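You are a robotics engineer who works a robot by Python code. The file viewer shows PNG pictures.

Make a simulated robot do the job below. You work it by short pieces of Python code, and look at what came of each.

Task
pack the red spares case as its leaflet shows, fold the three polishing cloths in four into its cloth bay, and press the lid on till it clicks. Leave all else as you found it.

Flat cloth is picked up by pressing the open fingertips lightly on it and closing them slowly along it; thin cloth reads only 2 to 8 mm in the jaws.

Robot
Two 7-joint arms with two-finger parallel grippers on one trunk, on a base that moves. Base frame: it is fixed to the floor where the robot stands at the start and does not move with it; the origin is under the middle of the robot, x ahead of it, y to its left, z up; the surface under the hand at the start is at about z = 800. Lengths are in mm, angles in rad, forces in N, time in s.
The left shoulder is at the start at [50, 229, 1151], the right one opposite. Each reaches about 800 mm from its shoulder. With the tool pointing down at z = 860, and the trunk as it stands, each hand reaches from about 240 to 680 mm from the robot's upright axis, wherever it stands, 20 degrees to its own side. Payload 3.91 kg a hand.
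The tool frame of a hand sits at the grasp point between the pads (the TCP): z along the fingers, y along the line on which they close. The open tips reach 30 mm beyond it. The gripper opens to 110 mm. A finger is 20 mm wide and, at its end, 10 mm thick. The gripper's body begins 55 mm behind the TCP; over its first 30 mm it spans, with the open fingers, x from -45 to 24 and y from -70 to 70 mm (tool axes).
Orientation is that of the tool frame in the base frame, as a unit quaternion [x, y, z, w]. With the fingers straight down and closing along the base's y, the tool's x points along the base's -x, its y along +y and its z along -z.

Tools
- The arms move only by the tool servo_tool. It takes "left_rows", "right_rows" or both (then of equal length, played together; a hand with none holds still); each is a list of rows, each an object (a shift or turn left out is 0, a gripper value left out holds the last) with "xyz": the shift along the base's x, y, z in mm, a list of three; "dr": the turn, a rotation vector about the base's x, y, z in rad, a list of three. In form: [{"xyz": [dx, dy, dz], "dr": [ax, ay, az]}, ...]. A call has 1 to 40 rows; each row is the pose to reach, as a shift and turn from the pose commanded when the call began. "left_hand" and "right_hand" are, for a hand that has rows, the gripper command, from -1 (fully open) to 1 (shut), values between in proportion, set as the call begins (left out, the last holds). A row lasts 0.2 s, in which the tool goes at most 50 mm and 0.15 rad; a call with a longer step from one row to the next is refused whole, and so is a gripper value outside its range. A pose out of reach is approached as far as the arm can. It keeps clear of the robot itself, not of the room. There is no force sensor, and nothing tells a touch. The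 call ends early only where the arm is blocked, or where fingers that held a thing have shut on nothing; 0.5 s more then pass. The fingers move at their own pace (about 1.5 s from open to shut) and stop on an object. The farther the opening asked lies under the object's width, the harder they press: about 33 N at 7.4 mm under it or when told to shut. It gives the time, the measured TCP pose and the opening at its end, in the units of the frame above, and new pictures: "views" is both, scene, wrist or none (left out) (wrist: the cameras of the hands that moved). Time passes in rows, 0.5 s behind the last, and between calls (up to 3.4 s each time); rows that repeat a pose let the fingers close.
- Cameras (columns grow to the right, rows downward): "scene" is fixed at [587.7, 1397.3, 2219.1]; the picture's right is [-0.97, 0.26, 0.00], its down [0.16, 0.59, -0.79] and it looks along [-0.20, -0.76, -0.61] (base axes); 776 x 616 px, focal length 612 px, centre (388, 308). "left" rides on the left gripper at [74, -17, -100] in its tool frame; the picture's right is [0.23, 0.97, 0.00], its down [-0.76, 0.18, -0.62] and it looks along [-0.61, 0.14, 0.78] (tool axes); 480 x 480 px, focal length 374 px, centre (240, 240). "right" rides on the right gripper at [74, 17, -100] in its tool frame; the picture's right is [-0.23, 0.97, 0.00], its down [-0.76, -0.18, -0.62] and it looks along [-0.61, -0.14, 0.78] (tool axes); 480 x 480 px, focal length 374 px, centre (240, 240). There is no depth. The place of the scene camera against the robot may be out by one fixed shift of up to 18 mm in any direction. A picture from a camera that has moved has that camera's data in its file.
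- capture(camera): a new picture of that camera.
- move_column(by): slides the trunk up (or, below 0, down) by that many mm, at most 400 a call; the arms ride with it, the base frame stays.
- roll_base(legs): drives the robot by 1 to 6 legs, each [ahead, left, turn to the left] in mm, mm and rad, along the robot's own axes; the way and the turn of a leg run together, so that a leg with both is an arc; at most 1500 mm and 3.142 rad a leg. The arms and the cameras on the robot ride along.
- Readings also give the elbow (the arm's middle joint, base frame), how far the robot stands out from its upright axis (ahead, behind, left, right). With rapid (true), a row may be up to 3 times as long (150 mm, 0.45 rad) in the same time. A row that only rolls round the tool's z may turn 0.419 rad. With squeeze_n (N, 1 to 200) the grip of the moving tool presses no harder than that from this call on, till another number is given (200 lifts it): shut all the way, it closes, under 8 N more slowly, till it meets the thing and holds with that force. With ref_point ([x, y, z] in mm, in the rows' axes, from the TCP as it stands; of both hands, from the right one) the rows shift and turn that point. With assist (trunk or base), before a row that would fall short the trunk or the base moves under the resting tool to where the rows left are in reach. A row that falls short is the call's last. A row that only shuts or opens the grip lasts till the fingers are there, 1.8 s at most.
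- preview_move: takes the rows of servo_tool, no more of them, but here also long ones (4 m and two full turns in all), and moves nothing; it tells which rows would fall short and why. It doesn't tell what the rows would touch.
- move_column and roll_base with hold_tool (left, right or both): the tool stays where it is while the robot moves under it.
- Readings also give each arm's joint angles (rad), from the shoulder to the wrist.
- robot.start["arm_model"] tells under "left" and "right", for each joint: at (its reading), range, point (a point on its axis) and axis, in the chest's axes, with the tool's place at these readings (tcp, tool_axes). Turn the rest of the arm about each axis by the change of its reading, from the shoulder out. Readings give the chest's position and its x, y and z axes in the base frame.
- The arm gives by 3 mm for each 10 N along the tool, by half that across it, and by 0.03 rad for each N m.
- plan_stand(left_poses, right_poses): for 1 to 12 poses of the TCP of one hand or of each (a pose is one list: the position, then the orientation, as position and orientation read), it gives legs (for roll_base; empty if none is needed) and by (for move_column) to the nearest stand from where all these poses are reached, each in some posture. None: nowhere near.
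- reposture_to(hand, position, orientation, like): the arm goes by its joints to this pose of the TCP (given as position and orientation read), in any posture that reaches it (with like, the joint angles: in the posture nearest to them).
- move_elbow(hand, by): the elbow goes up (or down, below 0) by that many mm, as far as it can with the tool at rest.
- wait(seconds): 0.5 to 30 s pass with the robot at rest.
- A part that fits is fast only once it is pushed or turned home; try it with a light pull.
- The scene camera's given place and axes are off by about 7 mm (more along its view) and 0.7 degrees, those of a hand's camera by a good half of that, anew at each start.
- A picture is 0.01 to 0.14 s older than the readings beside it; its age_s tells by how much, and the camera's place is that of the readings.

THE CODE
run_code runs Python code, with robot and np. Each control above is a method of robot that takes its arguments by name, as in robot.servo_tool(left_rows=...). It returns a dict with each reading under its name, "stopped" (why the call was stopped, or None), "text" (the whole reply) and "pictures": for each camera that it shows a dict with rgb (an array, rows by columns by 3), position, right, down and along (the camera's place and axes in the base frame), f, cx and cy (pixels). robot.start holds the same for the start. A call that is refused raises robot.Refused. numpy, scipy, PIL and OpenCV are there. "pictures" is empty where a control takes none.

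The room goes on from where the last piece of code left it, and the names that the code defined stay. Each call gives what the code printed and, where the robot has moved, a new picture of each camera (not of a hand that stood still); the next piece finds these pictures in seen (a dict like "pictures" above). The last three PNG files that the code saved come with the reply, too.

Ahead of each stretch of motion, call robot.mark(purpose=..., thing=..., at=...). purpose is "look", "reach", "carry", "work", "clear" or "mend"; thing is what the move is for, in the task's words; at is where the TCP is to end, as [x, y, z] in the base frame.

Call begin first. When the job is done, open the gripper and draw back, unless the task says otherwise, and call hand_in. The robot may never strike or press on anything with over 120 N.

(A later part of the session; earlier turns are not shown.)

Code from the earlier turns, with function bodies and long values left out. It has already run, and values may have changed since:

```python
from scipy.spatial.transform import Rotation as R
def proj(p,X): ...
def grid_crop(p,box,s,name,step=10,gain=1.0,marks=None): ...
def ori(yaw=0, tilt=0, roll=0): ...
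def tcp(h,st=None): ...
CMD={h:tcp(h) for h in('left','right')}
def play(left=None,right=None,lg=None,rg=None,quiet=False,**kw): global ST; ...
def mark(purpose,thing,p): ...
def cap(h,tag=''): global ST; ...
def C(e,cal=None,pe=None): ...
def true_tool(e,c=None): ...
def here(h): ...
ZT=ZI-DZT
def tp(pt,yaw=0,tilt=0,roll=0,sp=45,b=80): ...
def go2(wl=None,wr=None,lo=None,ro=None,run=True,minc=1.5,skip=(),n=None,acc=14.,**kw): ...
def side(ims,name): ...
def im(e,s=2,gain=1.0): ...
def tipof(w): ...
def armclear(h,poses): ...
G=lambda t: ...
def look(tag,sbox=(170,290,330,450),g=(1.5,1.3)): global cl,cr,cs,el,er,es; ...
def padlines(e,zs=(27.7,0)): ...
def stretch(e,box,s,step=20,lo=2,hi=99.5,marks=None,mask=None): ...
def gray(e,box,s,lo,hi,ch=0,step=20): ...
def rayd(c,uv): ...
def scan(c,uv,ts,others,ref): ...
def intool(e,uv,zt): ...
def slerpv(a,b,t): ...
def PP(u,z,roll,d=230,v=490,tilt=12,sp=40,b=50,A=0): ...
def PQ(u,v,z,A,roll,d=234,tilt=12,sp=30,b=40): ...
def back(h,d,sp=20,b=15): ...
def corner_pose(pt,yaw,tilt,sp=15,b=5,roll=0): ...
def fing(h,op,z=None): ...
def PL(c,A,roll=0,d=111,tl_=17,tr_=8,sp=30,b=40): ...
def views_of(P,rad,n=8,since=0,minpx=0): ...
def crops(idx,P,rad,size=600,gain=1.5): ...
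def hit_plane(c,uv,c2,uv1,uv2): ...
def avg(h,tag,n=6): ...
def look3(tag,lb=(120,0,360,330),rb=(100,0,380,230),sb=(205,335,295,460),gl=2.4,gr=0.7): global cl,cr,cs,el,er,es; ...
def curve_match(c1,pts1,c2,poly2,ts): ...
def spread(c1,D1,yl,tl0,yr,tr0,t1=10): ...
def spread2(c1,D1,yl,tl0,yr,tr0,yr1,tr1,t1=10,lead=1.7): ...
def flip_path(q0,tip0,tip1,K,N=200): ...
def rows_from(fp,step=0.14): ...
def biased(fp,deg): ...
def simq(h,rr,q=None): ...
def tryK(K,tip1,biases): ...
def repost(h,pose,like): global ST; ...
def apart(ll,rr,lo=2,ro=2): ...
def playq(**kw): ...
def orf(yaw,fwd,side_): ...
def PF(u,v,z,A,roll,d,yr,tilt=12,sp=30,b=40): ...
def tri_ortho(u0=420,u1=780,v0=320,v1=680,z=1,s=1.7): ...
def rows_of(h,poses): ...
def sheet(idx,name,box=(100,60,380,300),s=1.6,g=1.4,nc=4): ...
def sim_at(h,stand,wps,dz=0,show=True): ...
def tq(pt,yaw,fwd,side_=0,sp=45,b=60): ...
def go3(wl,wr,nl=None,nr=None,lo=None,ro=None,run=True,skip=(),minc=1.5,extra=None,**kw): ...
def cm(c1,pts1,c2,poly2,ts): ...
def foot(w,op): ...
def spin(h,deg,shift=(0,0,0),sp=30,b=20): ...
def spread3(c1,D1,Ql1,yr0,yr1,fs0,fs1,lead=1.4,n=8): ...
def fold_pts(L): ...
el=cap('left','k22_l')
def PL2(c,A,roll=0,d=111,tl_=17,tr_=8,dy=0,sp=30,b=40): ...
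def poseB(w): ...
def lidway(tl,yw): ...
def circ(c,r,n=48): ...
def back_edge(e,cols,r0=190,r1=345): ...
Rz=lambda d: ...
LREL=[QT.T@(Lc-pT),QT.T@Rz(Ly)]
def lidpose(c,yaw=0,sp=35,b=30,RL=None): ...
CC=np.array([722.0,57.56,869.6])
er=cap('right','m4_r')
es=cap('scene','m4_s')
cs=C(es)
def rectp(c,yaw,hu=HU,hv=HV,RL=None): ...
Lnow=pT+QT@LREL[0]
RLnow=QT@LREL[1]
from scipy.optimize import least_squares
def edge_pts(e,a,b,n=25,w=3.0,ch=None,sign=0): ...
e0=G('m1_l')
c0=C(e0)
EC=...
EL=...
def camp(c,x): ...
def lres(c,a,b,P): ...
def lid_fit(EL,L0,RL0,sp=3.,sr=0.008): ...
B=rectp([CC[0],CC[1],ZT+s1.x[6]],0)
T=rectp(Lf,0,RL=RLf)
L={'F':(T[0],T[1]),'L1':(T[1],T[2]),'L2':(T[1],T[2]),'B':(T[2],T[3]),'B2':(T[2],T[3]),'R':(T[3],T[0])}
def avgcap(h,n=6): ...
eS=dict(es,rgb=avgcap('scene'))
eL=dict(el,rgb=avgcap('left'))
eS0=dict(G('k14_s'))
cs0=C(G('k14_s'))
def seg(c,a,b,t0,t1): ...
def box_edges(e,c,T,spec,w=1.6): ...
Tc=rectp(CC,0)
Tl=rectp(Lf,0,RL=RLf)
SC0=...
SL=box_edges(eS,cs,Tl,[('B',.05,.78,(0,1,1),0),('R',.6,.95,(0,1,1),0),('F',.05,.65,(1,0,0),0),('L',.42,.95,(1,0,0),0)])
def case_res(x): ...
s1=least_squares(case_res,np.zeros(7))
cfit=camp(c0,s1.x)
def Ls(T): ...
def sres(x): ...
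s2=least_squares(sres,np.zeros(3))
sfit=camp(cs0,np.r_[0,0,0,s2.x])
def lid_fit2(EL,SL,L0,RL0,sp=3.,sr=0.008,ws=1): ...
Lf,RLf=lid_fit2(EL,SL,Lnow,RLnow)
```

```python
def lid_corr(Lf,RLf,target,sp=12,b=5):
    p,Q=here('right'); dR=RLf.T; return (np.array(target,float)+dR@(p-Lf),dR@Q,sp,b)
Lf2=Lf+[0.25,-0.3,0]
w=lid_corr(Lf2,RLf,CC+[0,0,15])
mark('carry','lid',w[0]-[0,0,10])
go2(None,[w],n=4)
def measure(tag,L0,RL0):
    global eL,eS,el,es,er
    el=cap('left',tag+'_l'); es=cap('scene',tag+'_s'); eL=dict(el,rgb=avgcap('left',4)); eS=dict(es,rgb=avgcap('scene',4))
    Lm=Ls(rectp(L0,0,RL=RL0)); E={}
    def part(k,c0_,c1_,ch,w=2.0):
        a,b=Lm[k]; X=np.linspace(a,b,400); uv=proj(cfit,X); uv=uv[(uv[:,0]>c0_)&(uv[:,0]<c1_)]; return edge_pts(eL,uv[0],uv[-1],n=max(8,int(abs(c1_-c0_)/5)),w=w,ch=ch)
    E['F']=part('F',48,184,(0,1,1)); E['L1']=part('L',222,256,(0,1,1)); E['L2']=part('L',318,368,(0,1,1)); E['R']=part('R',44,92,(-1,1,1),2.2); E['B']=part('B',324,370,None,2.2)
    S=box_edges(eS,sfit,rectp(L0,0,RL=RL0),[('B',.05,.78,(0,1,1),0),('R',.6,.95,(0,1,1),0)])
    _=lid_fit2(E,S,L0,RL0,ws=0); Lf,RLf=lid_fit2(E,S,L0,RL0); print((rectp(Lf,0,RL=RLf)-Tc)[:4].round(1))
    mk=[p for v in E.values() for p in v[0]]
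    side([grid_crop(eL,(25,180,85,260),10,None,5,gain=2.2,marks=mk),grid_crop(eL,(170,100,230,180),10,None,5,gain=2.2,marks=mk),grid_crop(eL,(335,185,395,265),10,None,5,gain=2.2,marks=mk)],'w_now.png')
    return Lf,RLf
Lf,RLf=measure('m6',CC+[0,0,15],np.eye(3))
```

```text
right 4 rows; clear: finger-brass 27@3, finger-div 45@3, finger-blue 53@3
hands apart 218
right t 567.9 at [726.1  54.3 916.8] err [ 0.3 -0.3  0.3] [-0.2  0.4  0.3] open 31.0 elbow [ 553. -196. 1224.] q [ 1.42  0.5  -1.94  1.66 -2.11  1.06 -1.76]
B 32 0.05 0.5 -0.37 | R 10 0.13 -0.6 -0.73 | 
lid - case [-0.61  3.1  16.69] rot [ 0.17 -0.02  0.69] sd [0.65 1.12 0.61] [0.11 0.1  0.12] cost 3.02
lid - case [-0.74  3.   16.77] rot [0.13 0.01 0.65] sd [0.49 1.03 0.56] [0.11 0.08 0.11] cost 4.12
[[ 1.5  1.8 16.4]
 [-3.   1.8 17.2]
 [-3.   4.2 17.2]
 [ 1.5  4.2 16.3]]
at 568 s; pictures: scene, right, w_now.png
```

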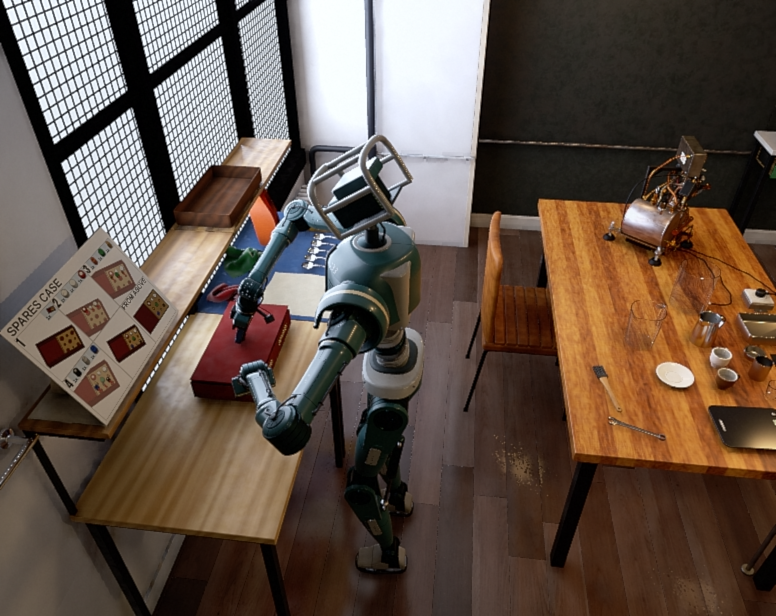

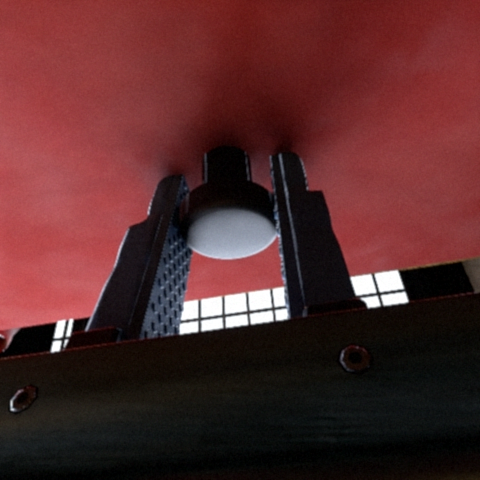

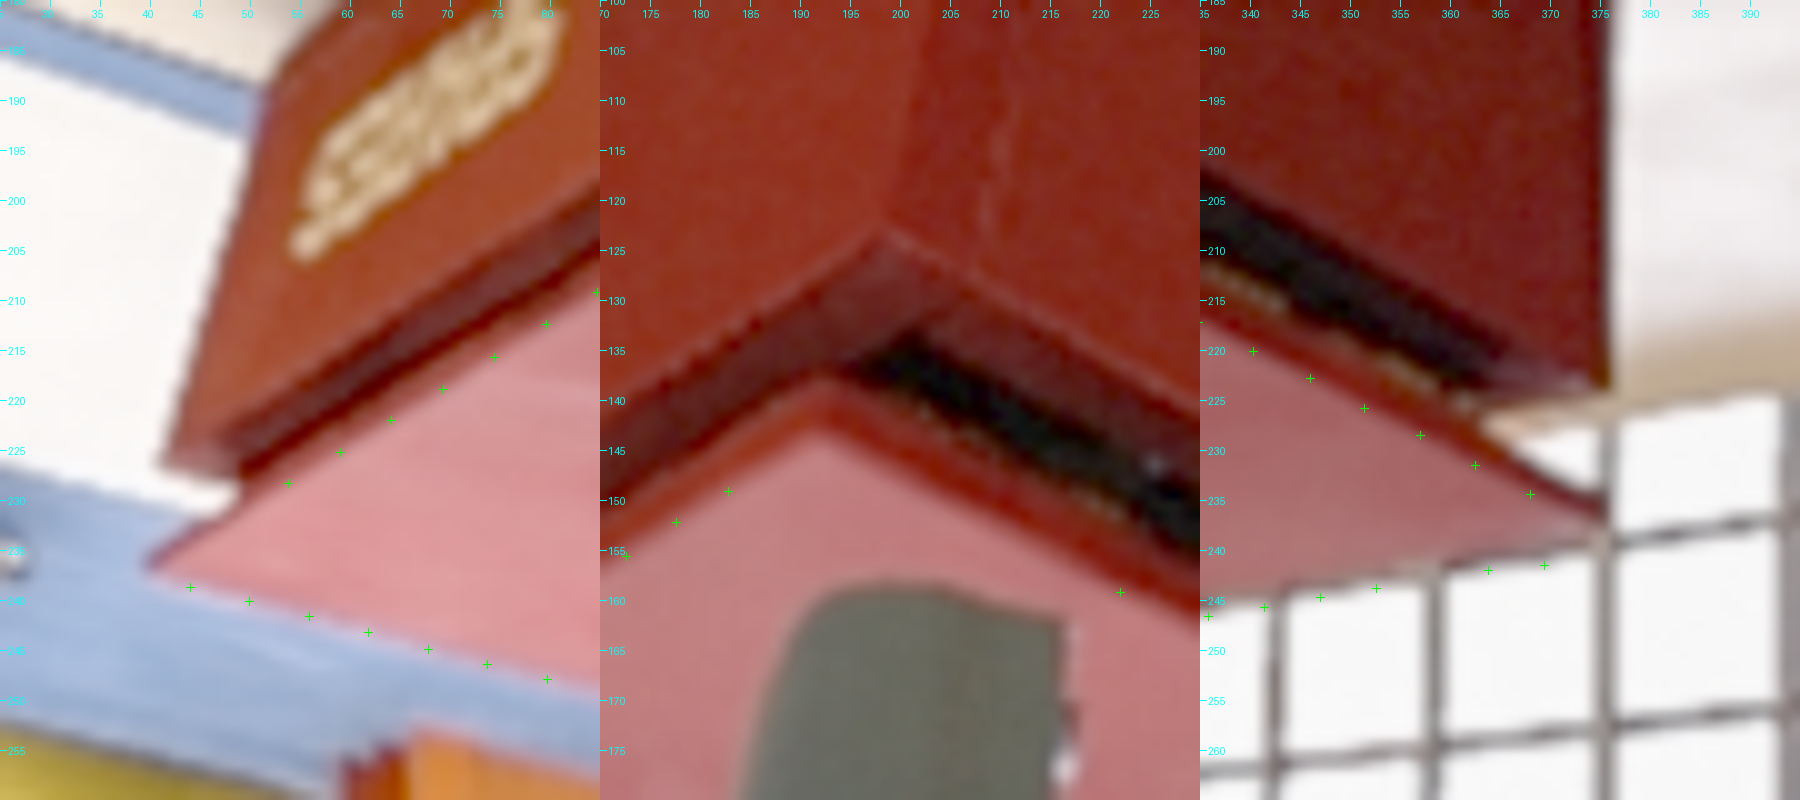

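```python
def measure(tag,L0,RL0,it=3,fresh=True):
    global eL,eS,el,es,er
    if fresh: el=cap('left',tag+'_l'); es=cap('scene',tag+'_s'); eL=dict(el,rgb=avgcap('left',4)); eS=dict(es,rgb=avgcap('scene',4))
    Lf,RLf=L0,RL0
    for i in range(it):
        Lm=Ls(rectp(Lf,0,RL=RLf)); E={}
        def part(k,c0_,c1_,ch,sg,w=3.0):
            a,b=Lm[k]; X=np.linspace(a,b,400); uv=proj(cfit,X); uv=uv[(uv[:,0]>c0_)&(uv[:,0]<c1_)]; uv=uv[np.argsort(uv[:,0])]; return edge_pts(eL,uv[0],uv[-1],n=max(8,int(abs(c1_-c0_)/5)),w=w,ch=ch,sign=sg)
        E['F']=part('F',52,186,(0,1,1),1); E['L1']=part('L',198,258,(0,1,1),1); E['L2']=part('L',318,366,(0,1,1),1); E['R']=part('R',46,92,(-1,1,1),1); E['B']=part('B',324,370,None,1)
        S=box_edges(eS,sfit,rectp(Lf,0,RL=RLf),[('B',.05,.78,(0,1,1),0),('R',.6,.95,(0,1,1),0)])
        Lf,RLf=lid_fit2(E,S,L0,RL0)
    _=lid_fit2(E,S,L0,RL0,ws=0); print((rectp(Lf,0,RL=RLf)-Tc)[:4].round(1))
    mk=[p for v in E.values() for p in v[0]]
    side([grid_crop(eL,(25,180,85,260),10,None,5,gain=2.2,marks=mk),grid_crop(eL,(170,100,230,180),10,None,5,gain=2.2,marks=mk),grid_crop(eL,(335,185,395,265),10,None,5,gain=2.2,marks=mk)],'w_now.png')
    return Lf,RLf
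er=cap('right','m6_r'); pT,QT=true_tool(er); Lnow=pT+QT@LREL[0]; RLnow=QT@LREL[1]; print('arm says',(Lnow-CC).round(2),np.degrees(R.from_matrix(RLnow).as_rotvec()).round(2))
Lf,RLf=measure('m6',Lnow+[-2,0.5,0.8],Rz(0.4)@RLnow,fresh=False)
```

```text
arm says [ 2.56 -1.13 14.25] [0.02 0.17 0.08]
B 32 0.05 0.23 -0.07 | R 10 0.13 -0.4 -0.43 | 
lid - case [-0.76  3.12 16.76] rot [0.16 0.02 0.69] sd [0.49 1.02 0.56] [0.11 0.08 0.1 ] cost 3.83
B 32 0.05 0.03 -0.03 | R 9 0.11 -0.73 -0.8 | 
lid - case [-0.79  3.15 16.76] rot [0.17 0.03 0.68] sd [0.49 1.02 0.56] [0.11 0.08 0.1 ] cost 3.55
B 32 0.05 0.03 -0.03 | R 10 0.12 -0.8 -0.8 | 
lid - case [-0.8   3.13 16.76] rot [0.16 0.03 0.68] sd [0.49 1.02 0.56] [0.11 0.08 0.1 ] cost 3.49
lid - case [-0.71  3.3  16.71] rot [0.21 0.   0.72] sd [0.65 1.11 0.61] [0.11 0.1  0.12] cost 2.37
[[ 1.6  1.9 16.2]
 [-3.2  1.8 17.4]
 [-3.2  4.4 17.3]
 [ 1.6  4.4 16.1]]
at 568 s; pictures: w_now.png
```

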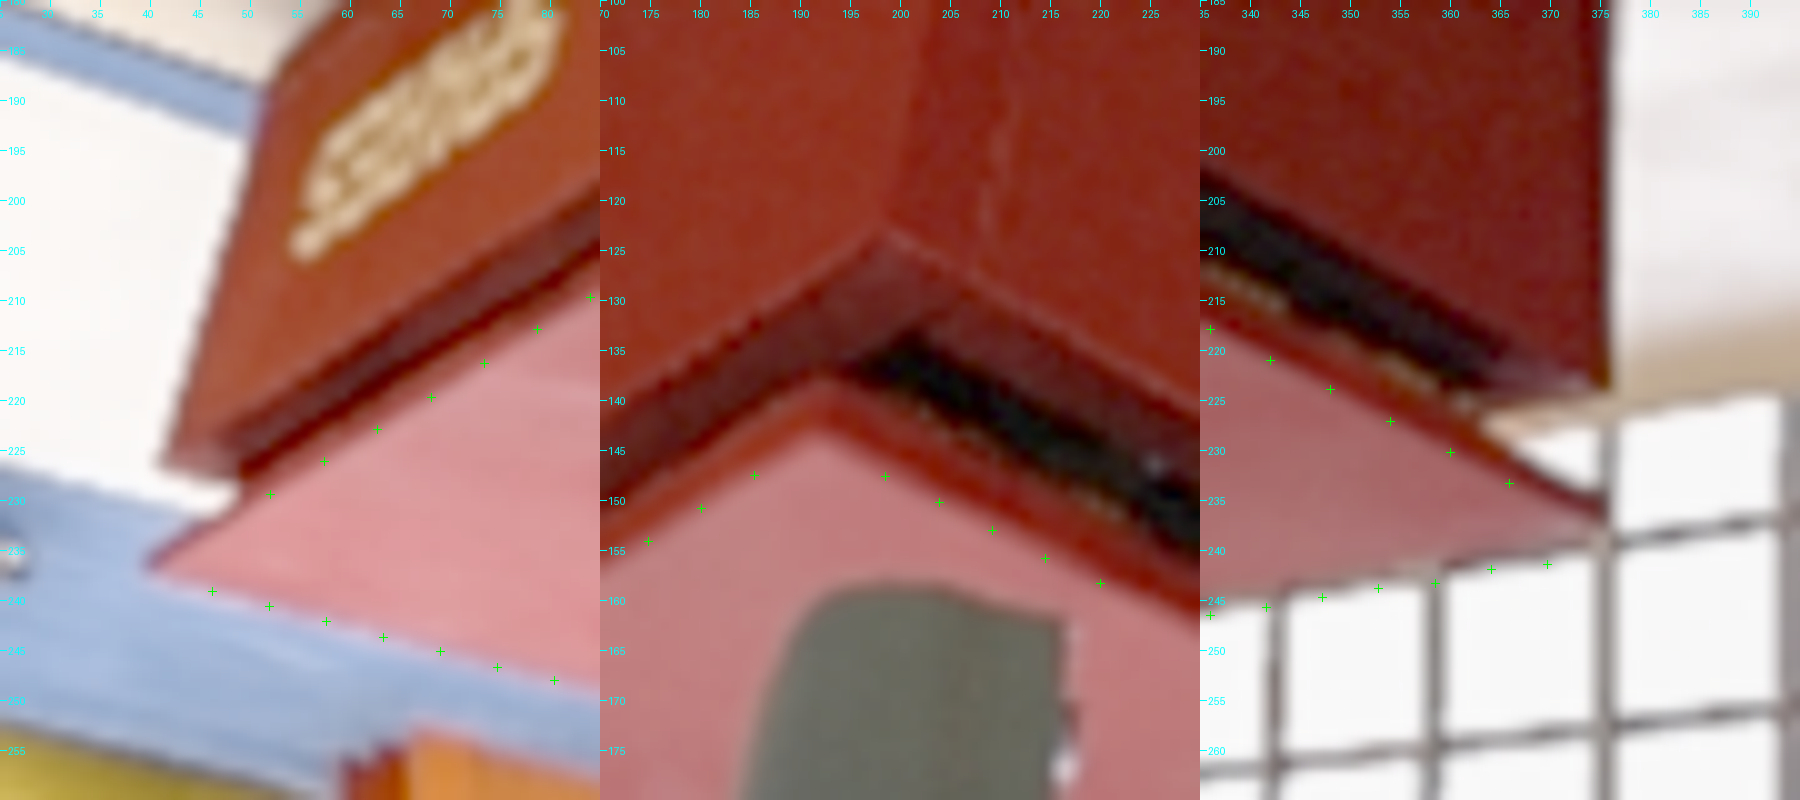

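```python
Lest=CC+np.array([0.0,-0.2,15.2])
w1=lid_corr(Lest,Rz(0.52),CC+[0,0,14.0],8,2); w2=(w1[0]+[0,0,-7.5],w1[1],8,2)
go2(None,[w1,w2],n=6,skip=['brass','div'])
def corners_view(tag):
    global el,eL
    el=cap('left',tag+'_l'); eL=dict(el,rgb=avgcap('left',3))
    side([grid_crop(eL,(25,190,85,250),10,None,5,gain=1.8),grid_crop(eL,(170,100,230,160),10,None,5,gain=1.8),grid_crop(eL,(335,195,395,255),10,None,5,gain=1.8)],'w_now.png')
corners_view('m7')
```

```text
right 6 rows; clear: finger-red 47@5, finger-blue 49@5, finger-insert 50@5
hands apart 217
right t 569.5 at [725.5  55.1 908.9] err [-0.3  0.3  1.1] [-0.2  0.4  0.4] open 31.0 elbow [ 553. -192. 1219.] q [ 1.4   0.49 -1.95  1.65 -2.13  1.05 -1.74]
at 570 s; pictures: scene, right, w_now.png
```

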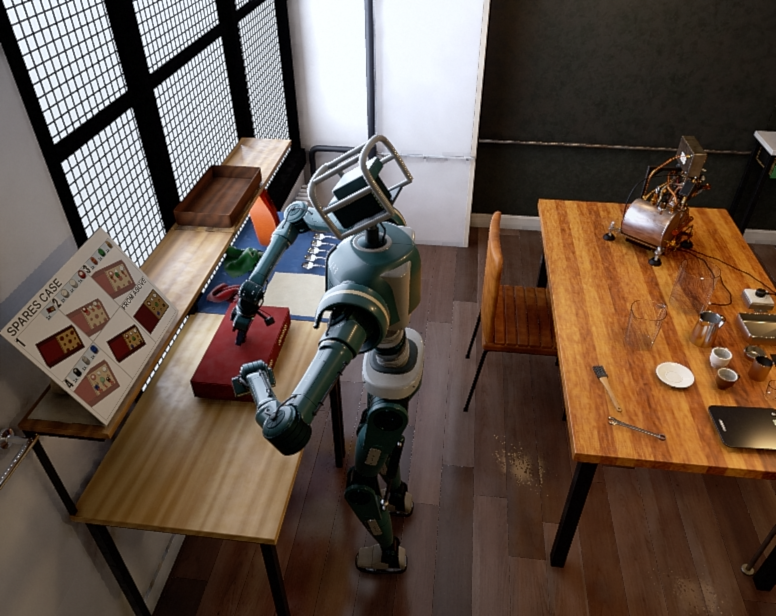

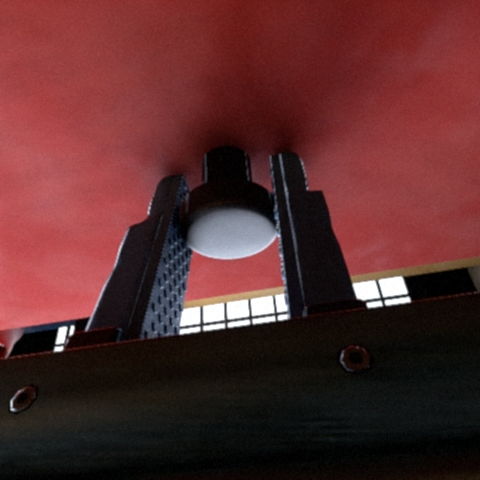

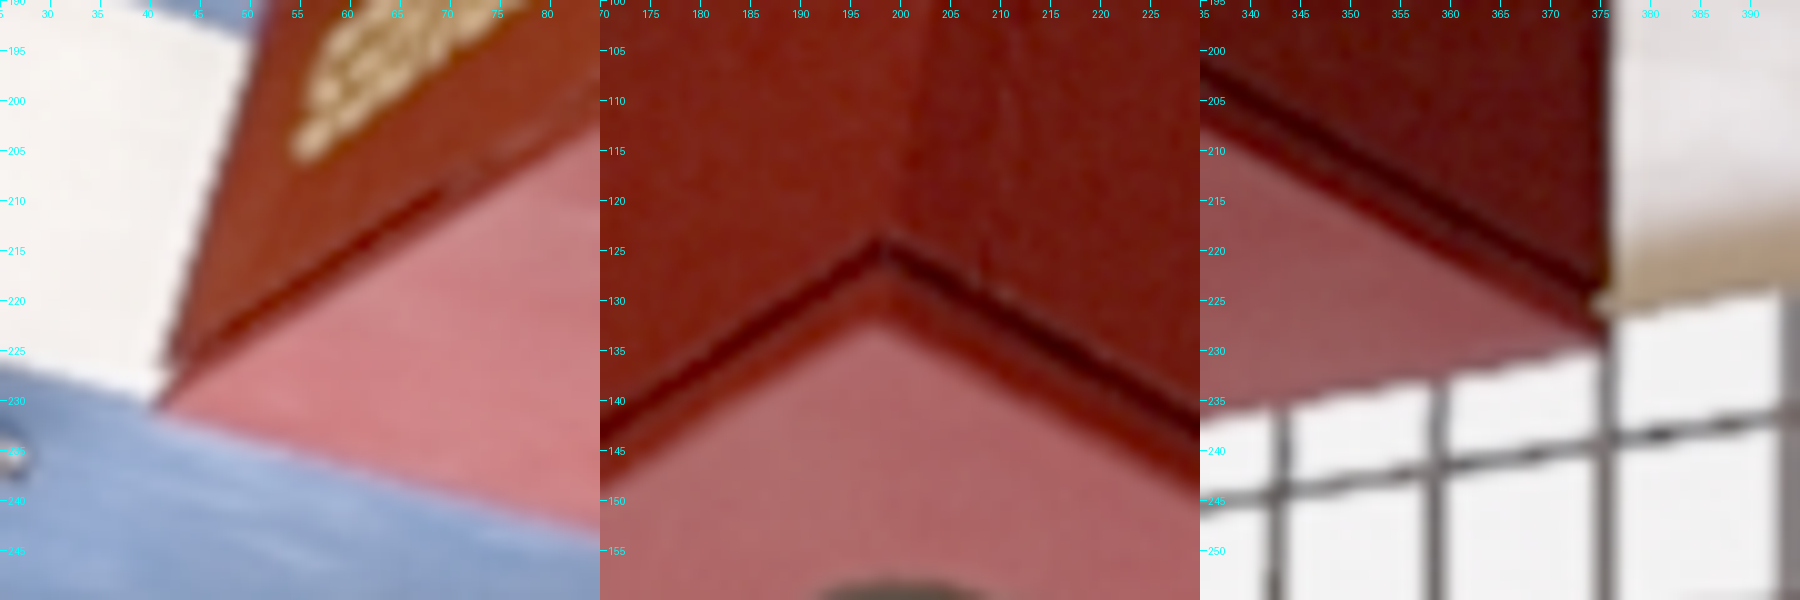

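```python
P_seat=CMD['right']; z_seat=tcp('right')[0].copy()
mark('work','lid',P_seat[0]+[0,0,-3])
p,Q=P_seat
def pr(d): return (p+[0.16*max(0,d-2),0,-d],Q)
play(right=[pr(2),pr(4.5),pr(7),pr(9.5),pr(11.5),pr(11.5)])
print('moved',(tcp('right')[0]-z_seat).round(2))
corners_view('m8')
```

```text
right t 570.8 at [724.9  55.2 907.6] err [-2.3  0.4 11.3] [-0.3  0.2  0.2] open 31.0 elbow [ 554. -191. 1217.] q [ 1.4   0.49 -1.95  1.64 -2.13  1.04 -1.74]
moved [-0.57  0.1  -1.3 ]
at 571 s; pictures: scene, w_now.png
```

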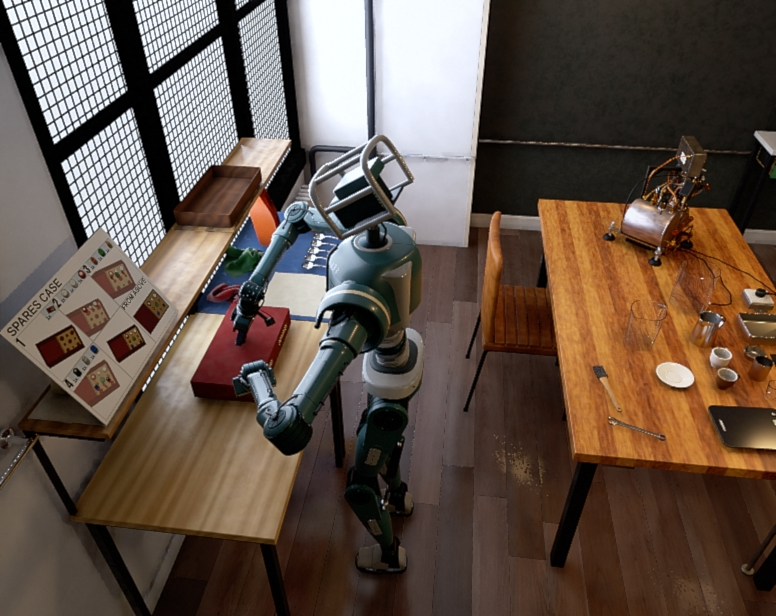

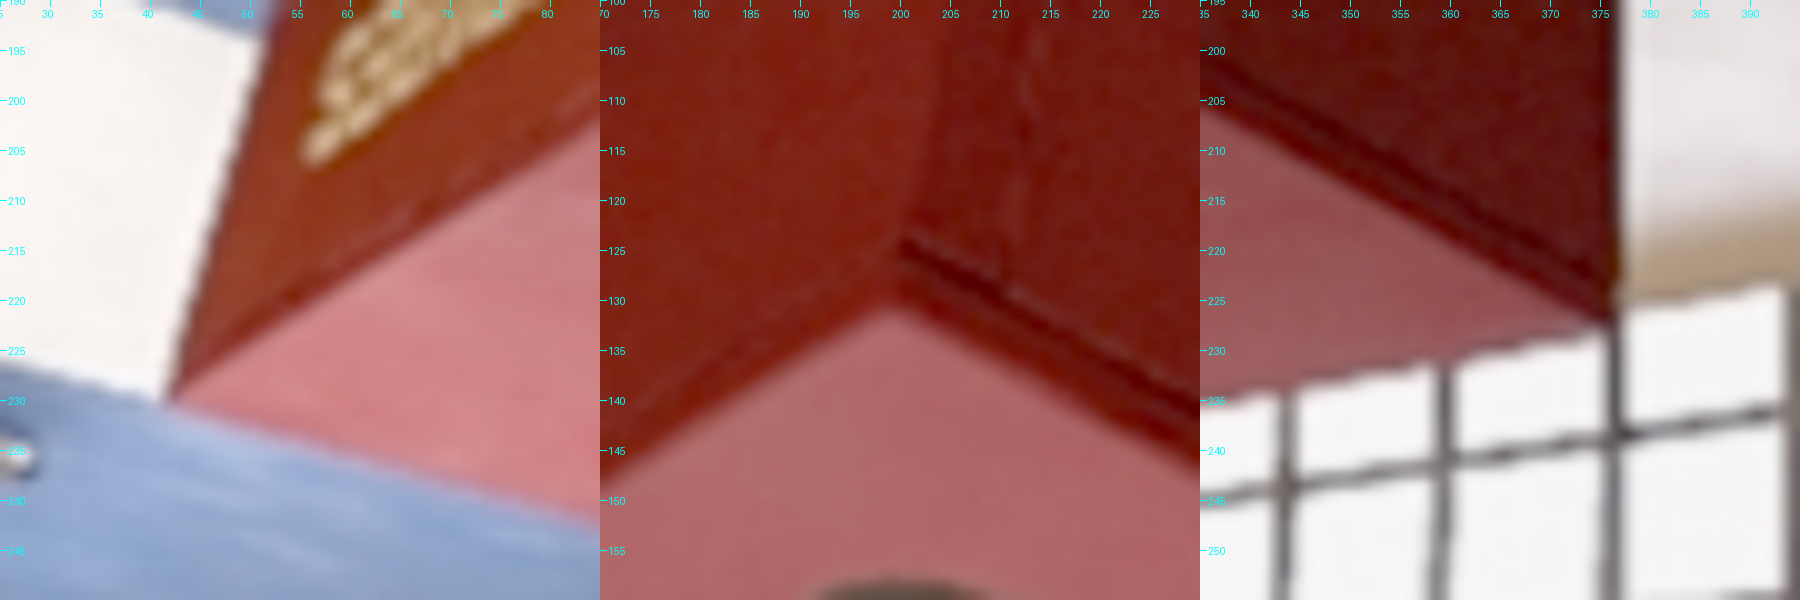

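```python
z_home=tcp('right')[0].copy()
mark('work','lid',z_home+[0,0,4])
base=np.array([z_home[0]+0.2,p[1],z_home[2]])
play(right=[(base+[0.8,0,-5],Q),(base+[0,0,0],Q),(base+[-0.4,0,2.5],Q),(base+[-0.7,0,4.5],Q),(base+[-0.7,0,4.5],Q)])
print('moved',(tcp('right')[0]-z_home).round(2))
corners_view('m9')
side([grid_crop(G('m8_l'),(180,25,250,145),7,None,10,gain=1.8),grid_crop(el,(180,25,250,145),7,None,10,gain=1.8)],'s_now.png')
```

```text
right t 571.9 at [724.5  55.  907.6] err [ 0.   0.3 -4.5] [-0.2  0.6  0.4] open 31.0 elbow [ 554. -193. 1218.] q [ 1.4   0.49 -1.95  1.66 -2.13  1.05 -1.74]
moved [-0.47 -0.18  0.  ]
at 572 s; pictures: scene, w_now.png, s_now.png
```

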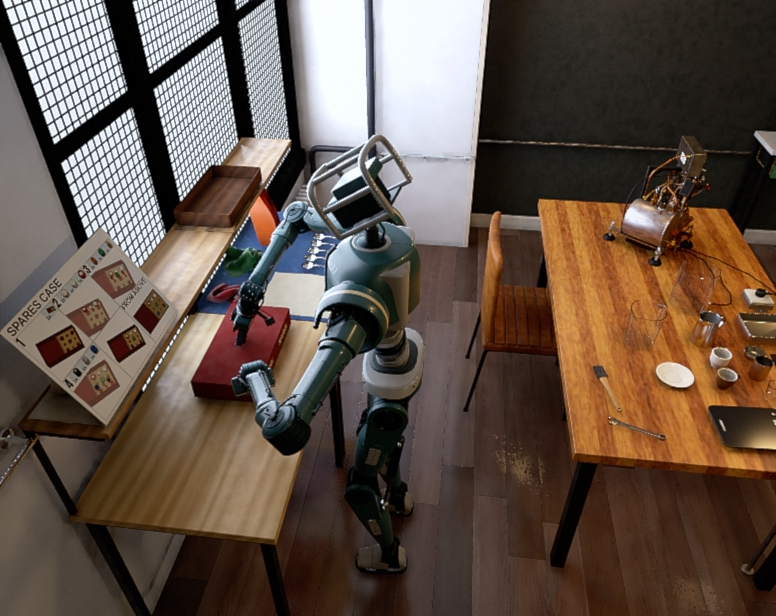

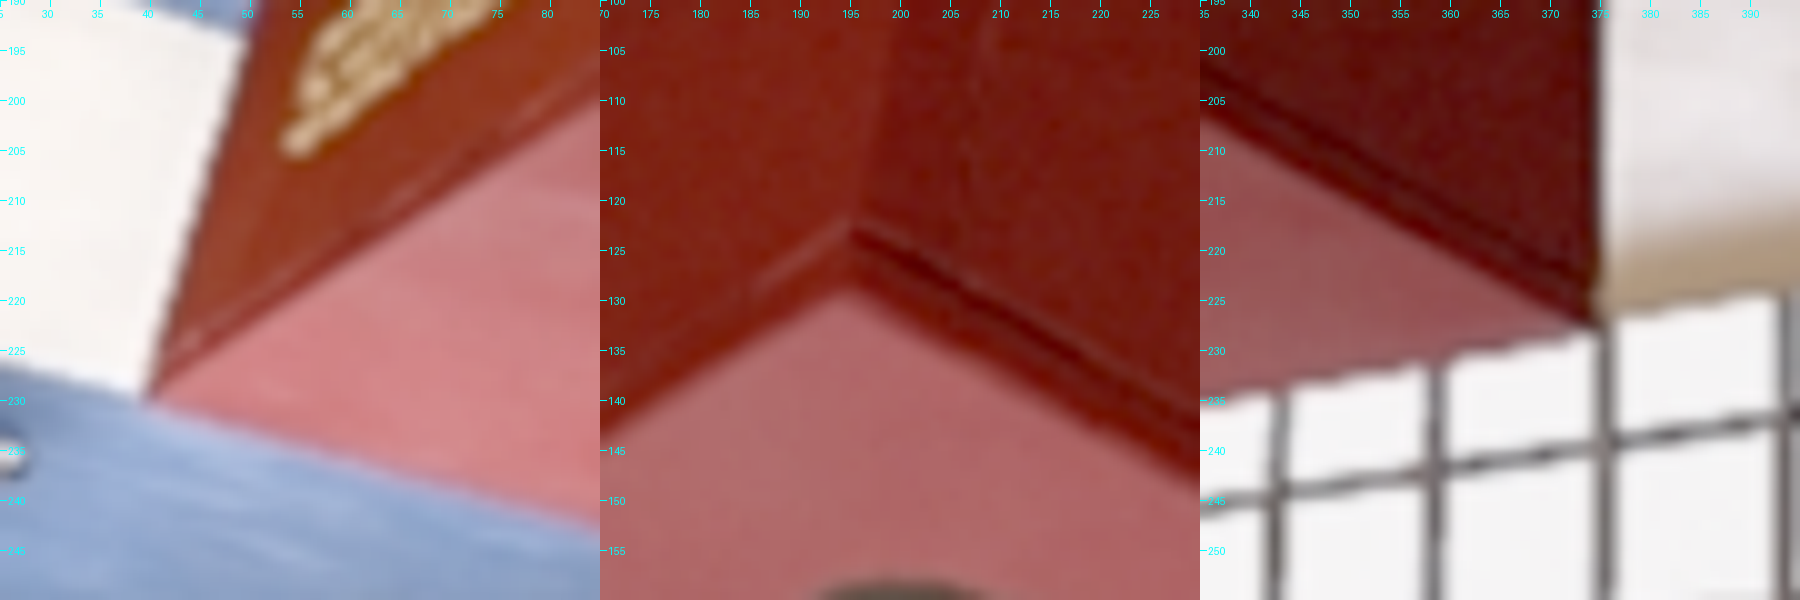

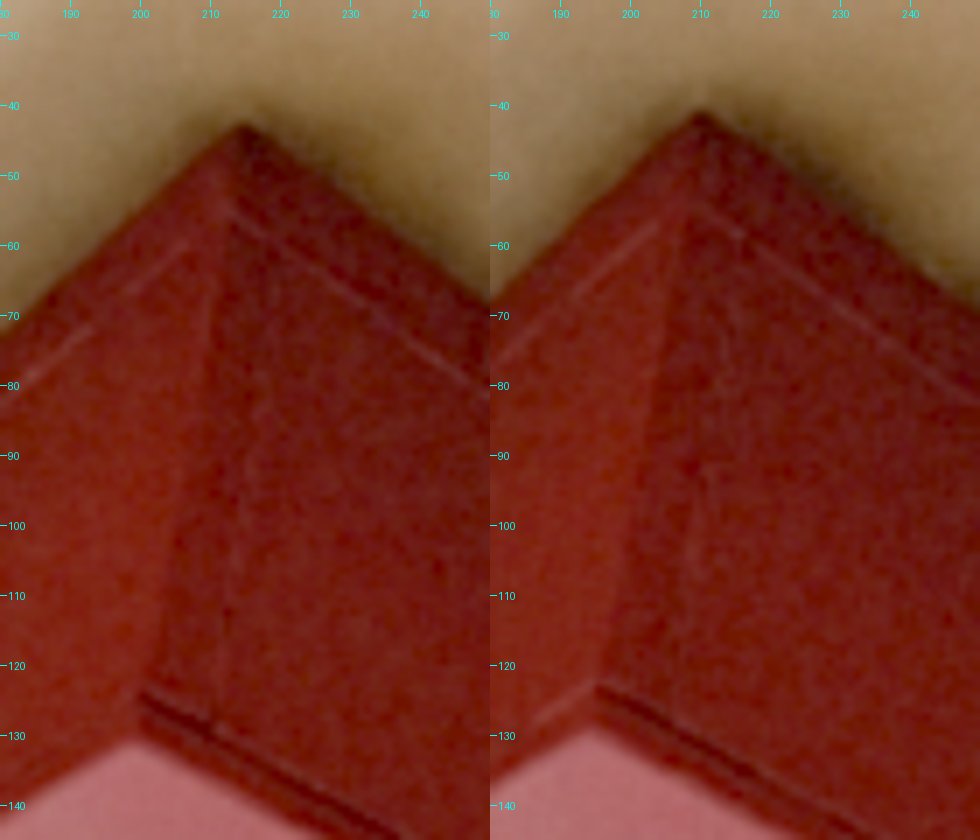

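```python
pn=tcp('right')[0]
play(right=[(pn+[0,0,0.3],Q)],quiet=True)
p0,Q0=here('right')
wr=[(p0-Q0[:,2]*48,Q0,22,15),(p0+[-110,-10,125],ori(360,24,0),35,20)]
mark('clear','lid',wr[-1][0])
play(right=[CMD['right']]*2,rg=60,quiet=True)
go2(None,wr,skip=['brass','div'])
look('m10',(170,290,310,420),g=(1.6,1.3))
```

```text
right 8 rows; clear: finger-blue 49@0, finger-green 57@0, finger-red 58@0
hands apart 201
right t 575.5 at [ 613.9   46.2 1034.2] err [-0.1  0.   1.5] [-0.   0.1 -0.2] open 59.8 elbow [ 528. -245. 1284.] q [ 1.64  0.69 -1.9   2.29 -2.14  1.36 -1.43]
at 575 s; pictures: scene, right, w_now.png, s_now.png
```

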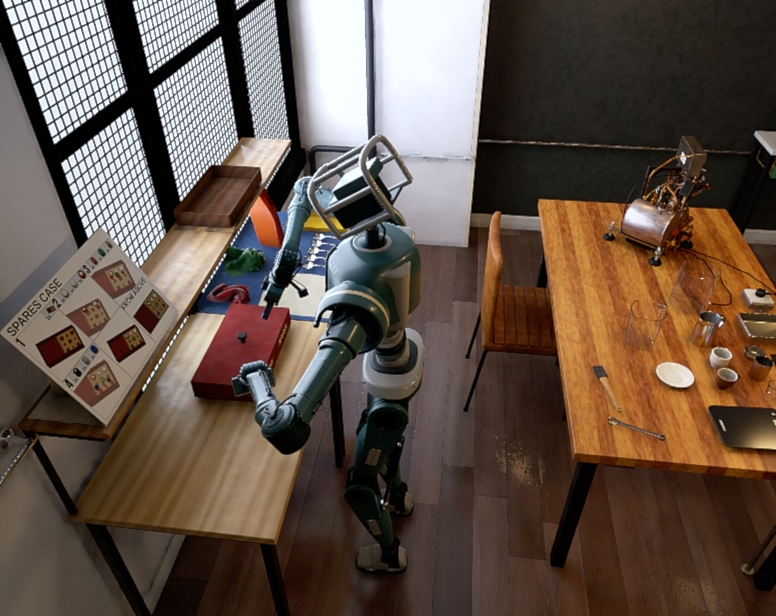

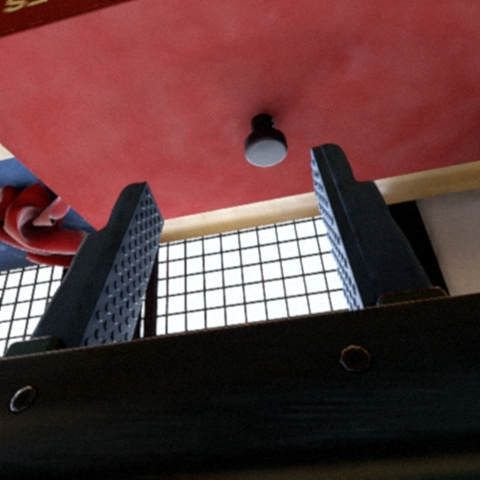

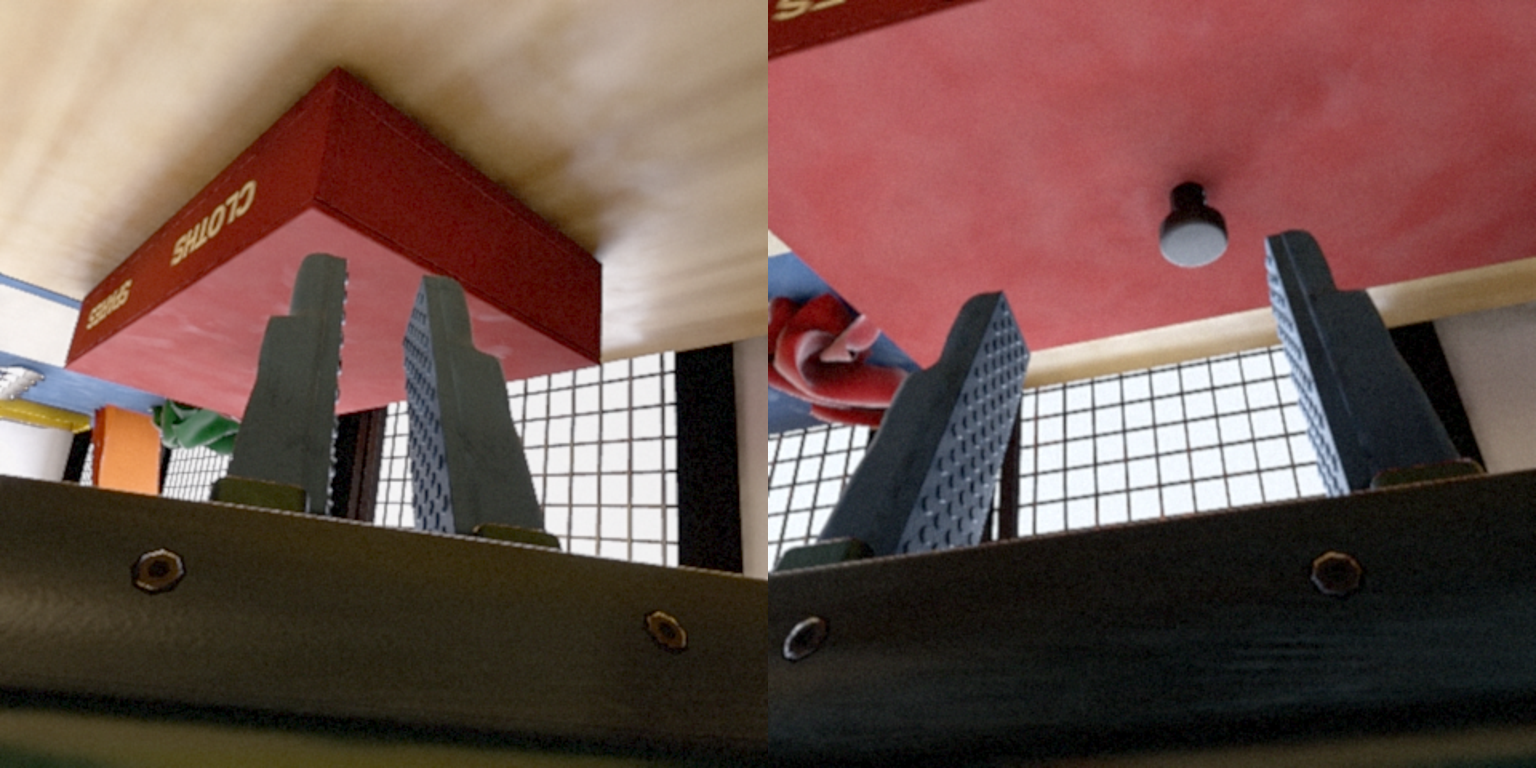

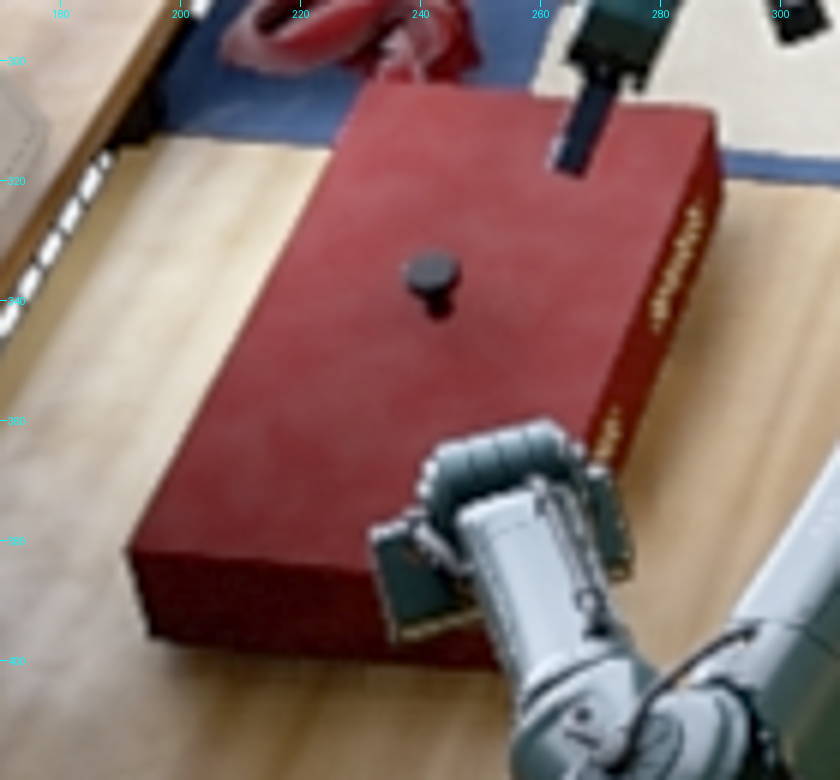

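```python
wl=[tp([565,415,985],-62,35,0)]
pa=go2(wl,None,lo=60,run=False); armclear('left',pa['left'])
mark('clear','red spares case',wl[-1][0])
go2(wl,None,lo=60)
es=cap('scene','end_s')
s0=robot.start['pictures']['scene']
side([grid_crop(s0,(0,130,400,560),2.2,None,0,gain=1.2),grid_crop(es,(0,130,400,560),2.2,None,0,gain=1.2)],'s_now.png')
corners_view('end')
im(el,1.8,1.5).save('w_now.png')
```

```text
left 5 rows; clear: finger-wF 120@0, finger-wL 120@0, finger-table 145@0
hands apart 210
every row is in reach
left arm clear 204 @ 0 ik err 0.3 q end [ 1.01  1.61 -1.47  2.31  1.55 -0.66 -0.48] elbow [ 290.  708. 1269.]
left 5 rows; clear: finger-wF 120@0, finger-wL 120@0, finger-table 145@0
hands apart 210
left t 576.8 at [ 559.5  432.3 1008. ] err [ 0.  -0.4  1.2] [-0.2  0.  -0.2] open 59.8 elbow [ 290.  707. 1269.] q [ 1.    1.61 -1.44  2.31  1.56 -0.66 -0.49]
at 577 s; pictures: scene, left, s_now.png, w_now.png
```

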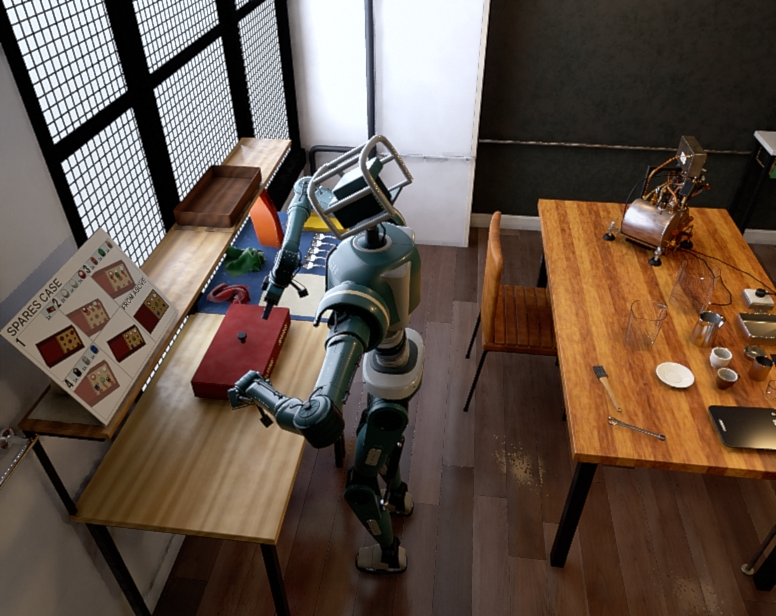

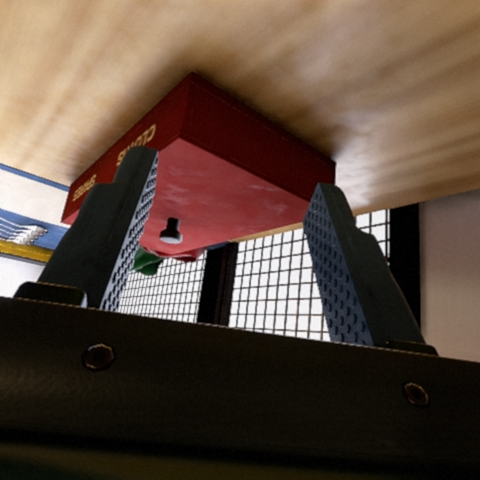

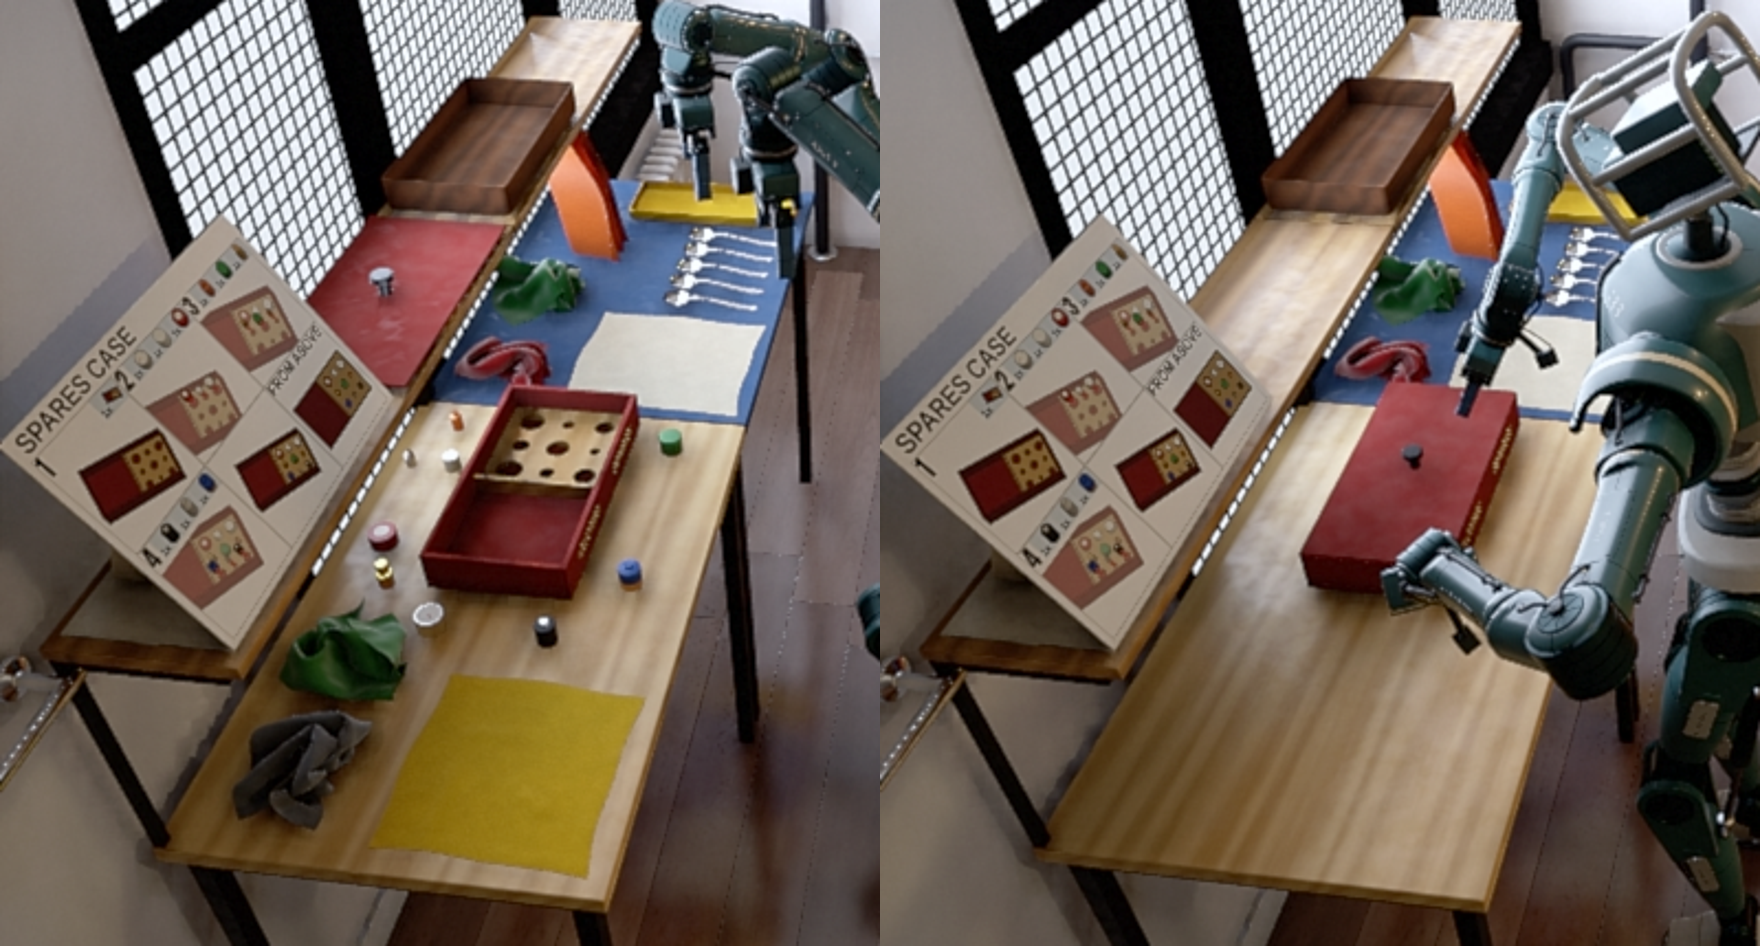

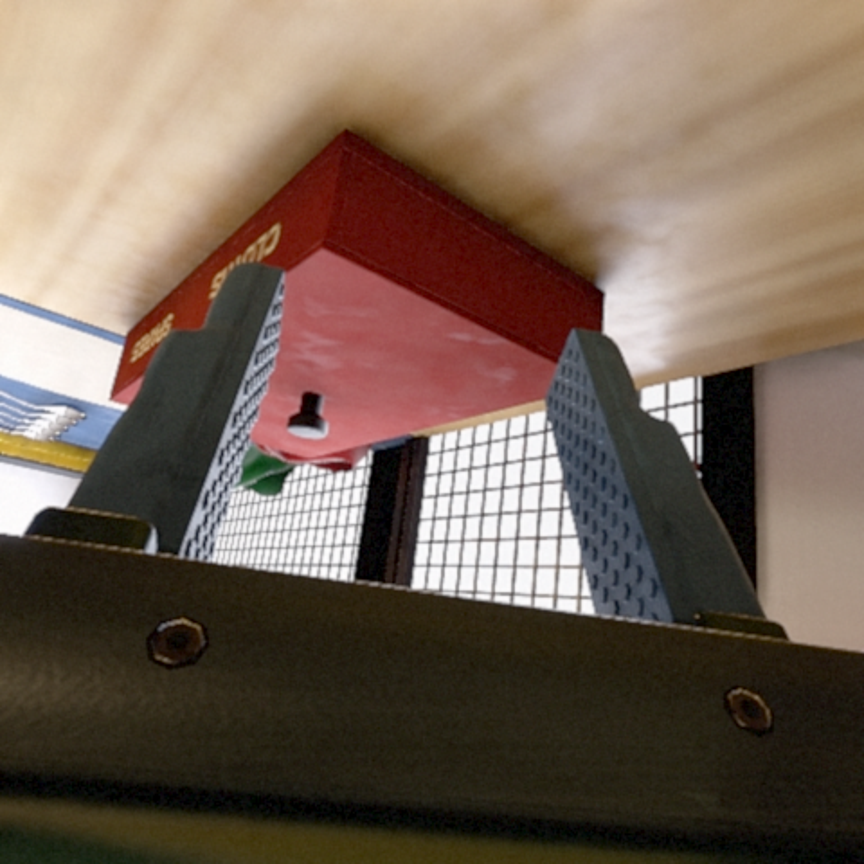

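Request:
hand_in()

```text
Handed in.
```

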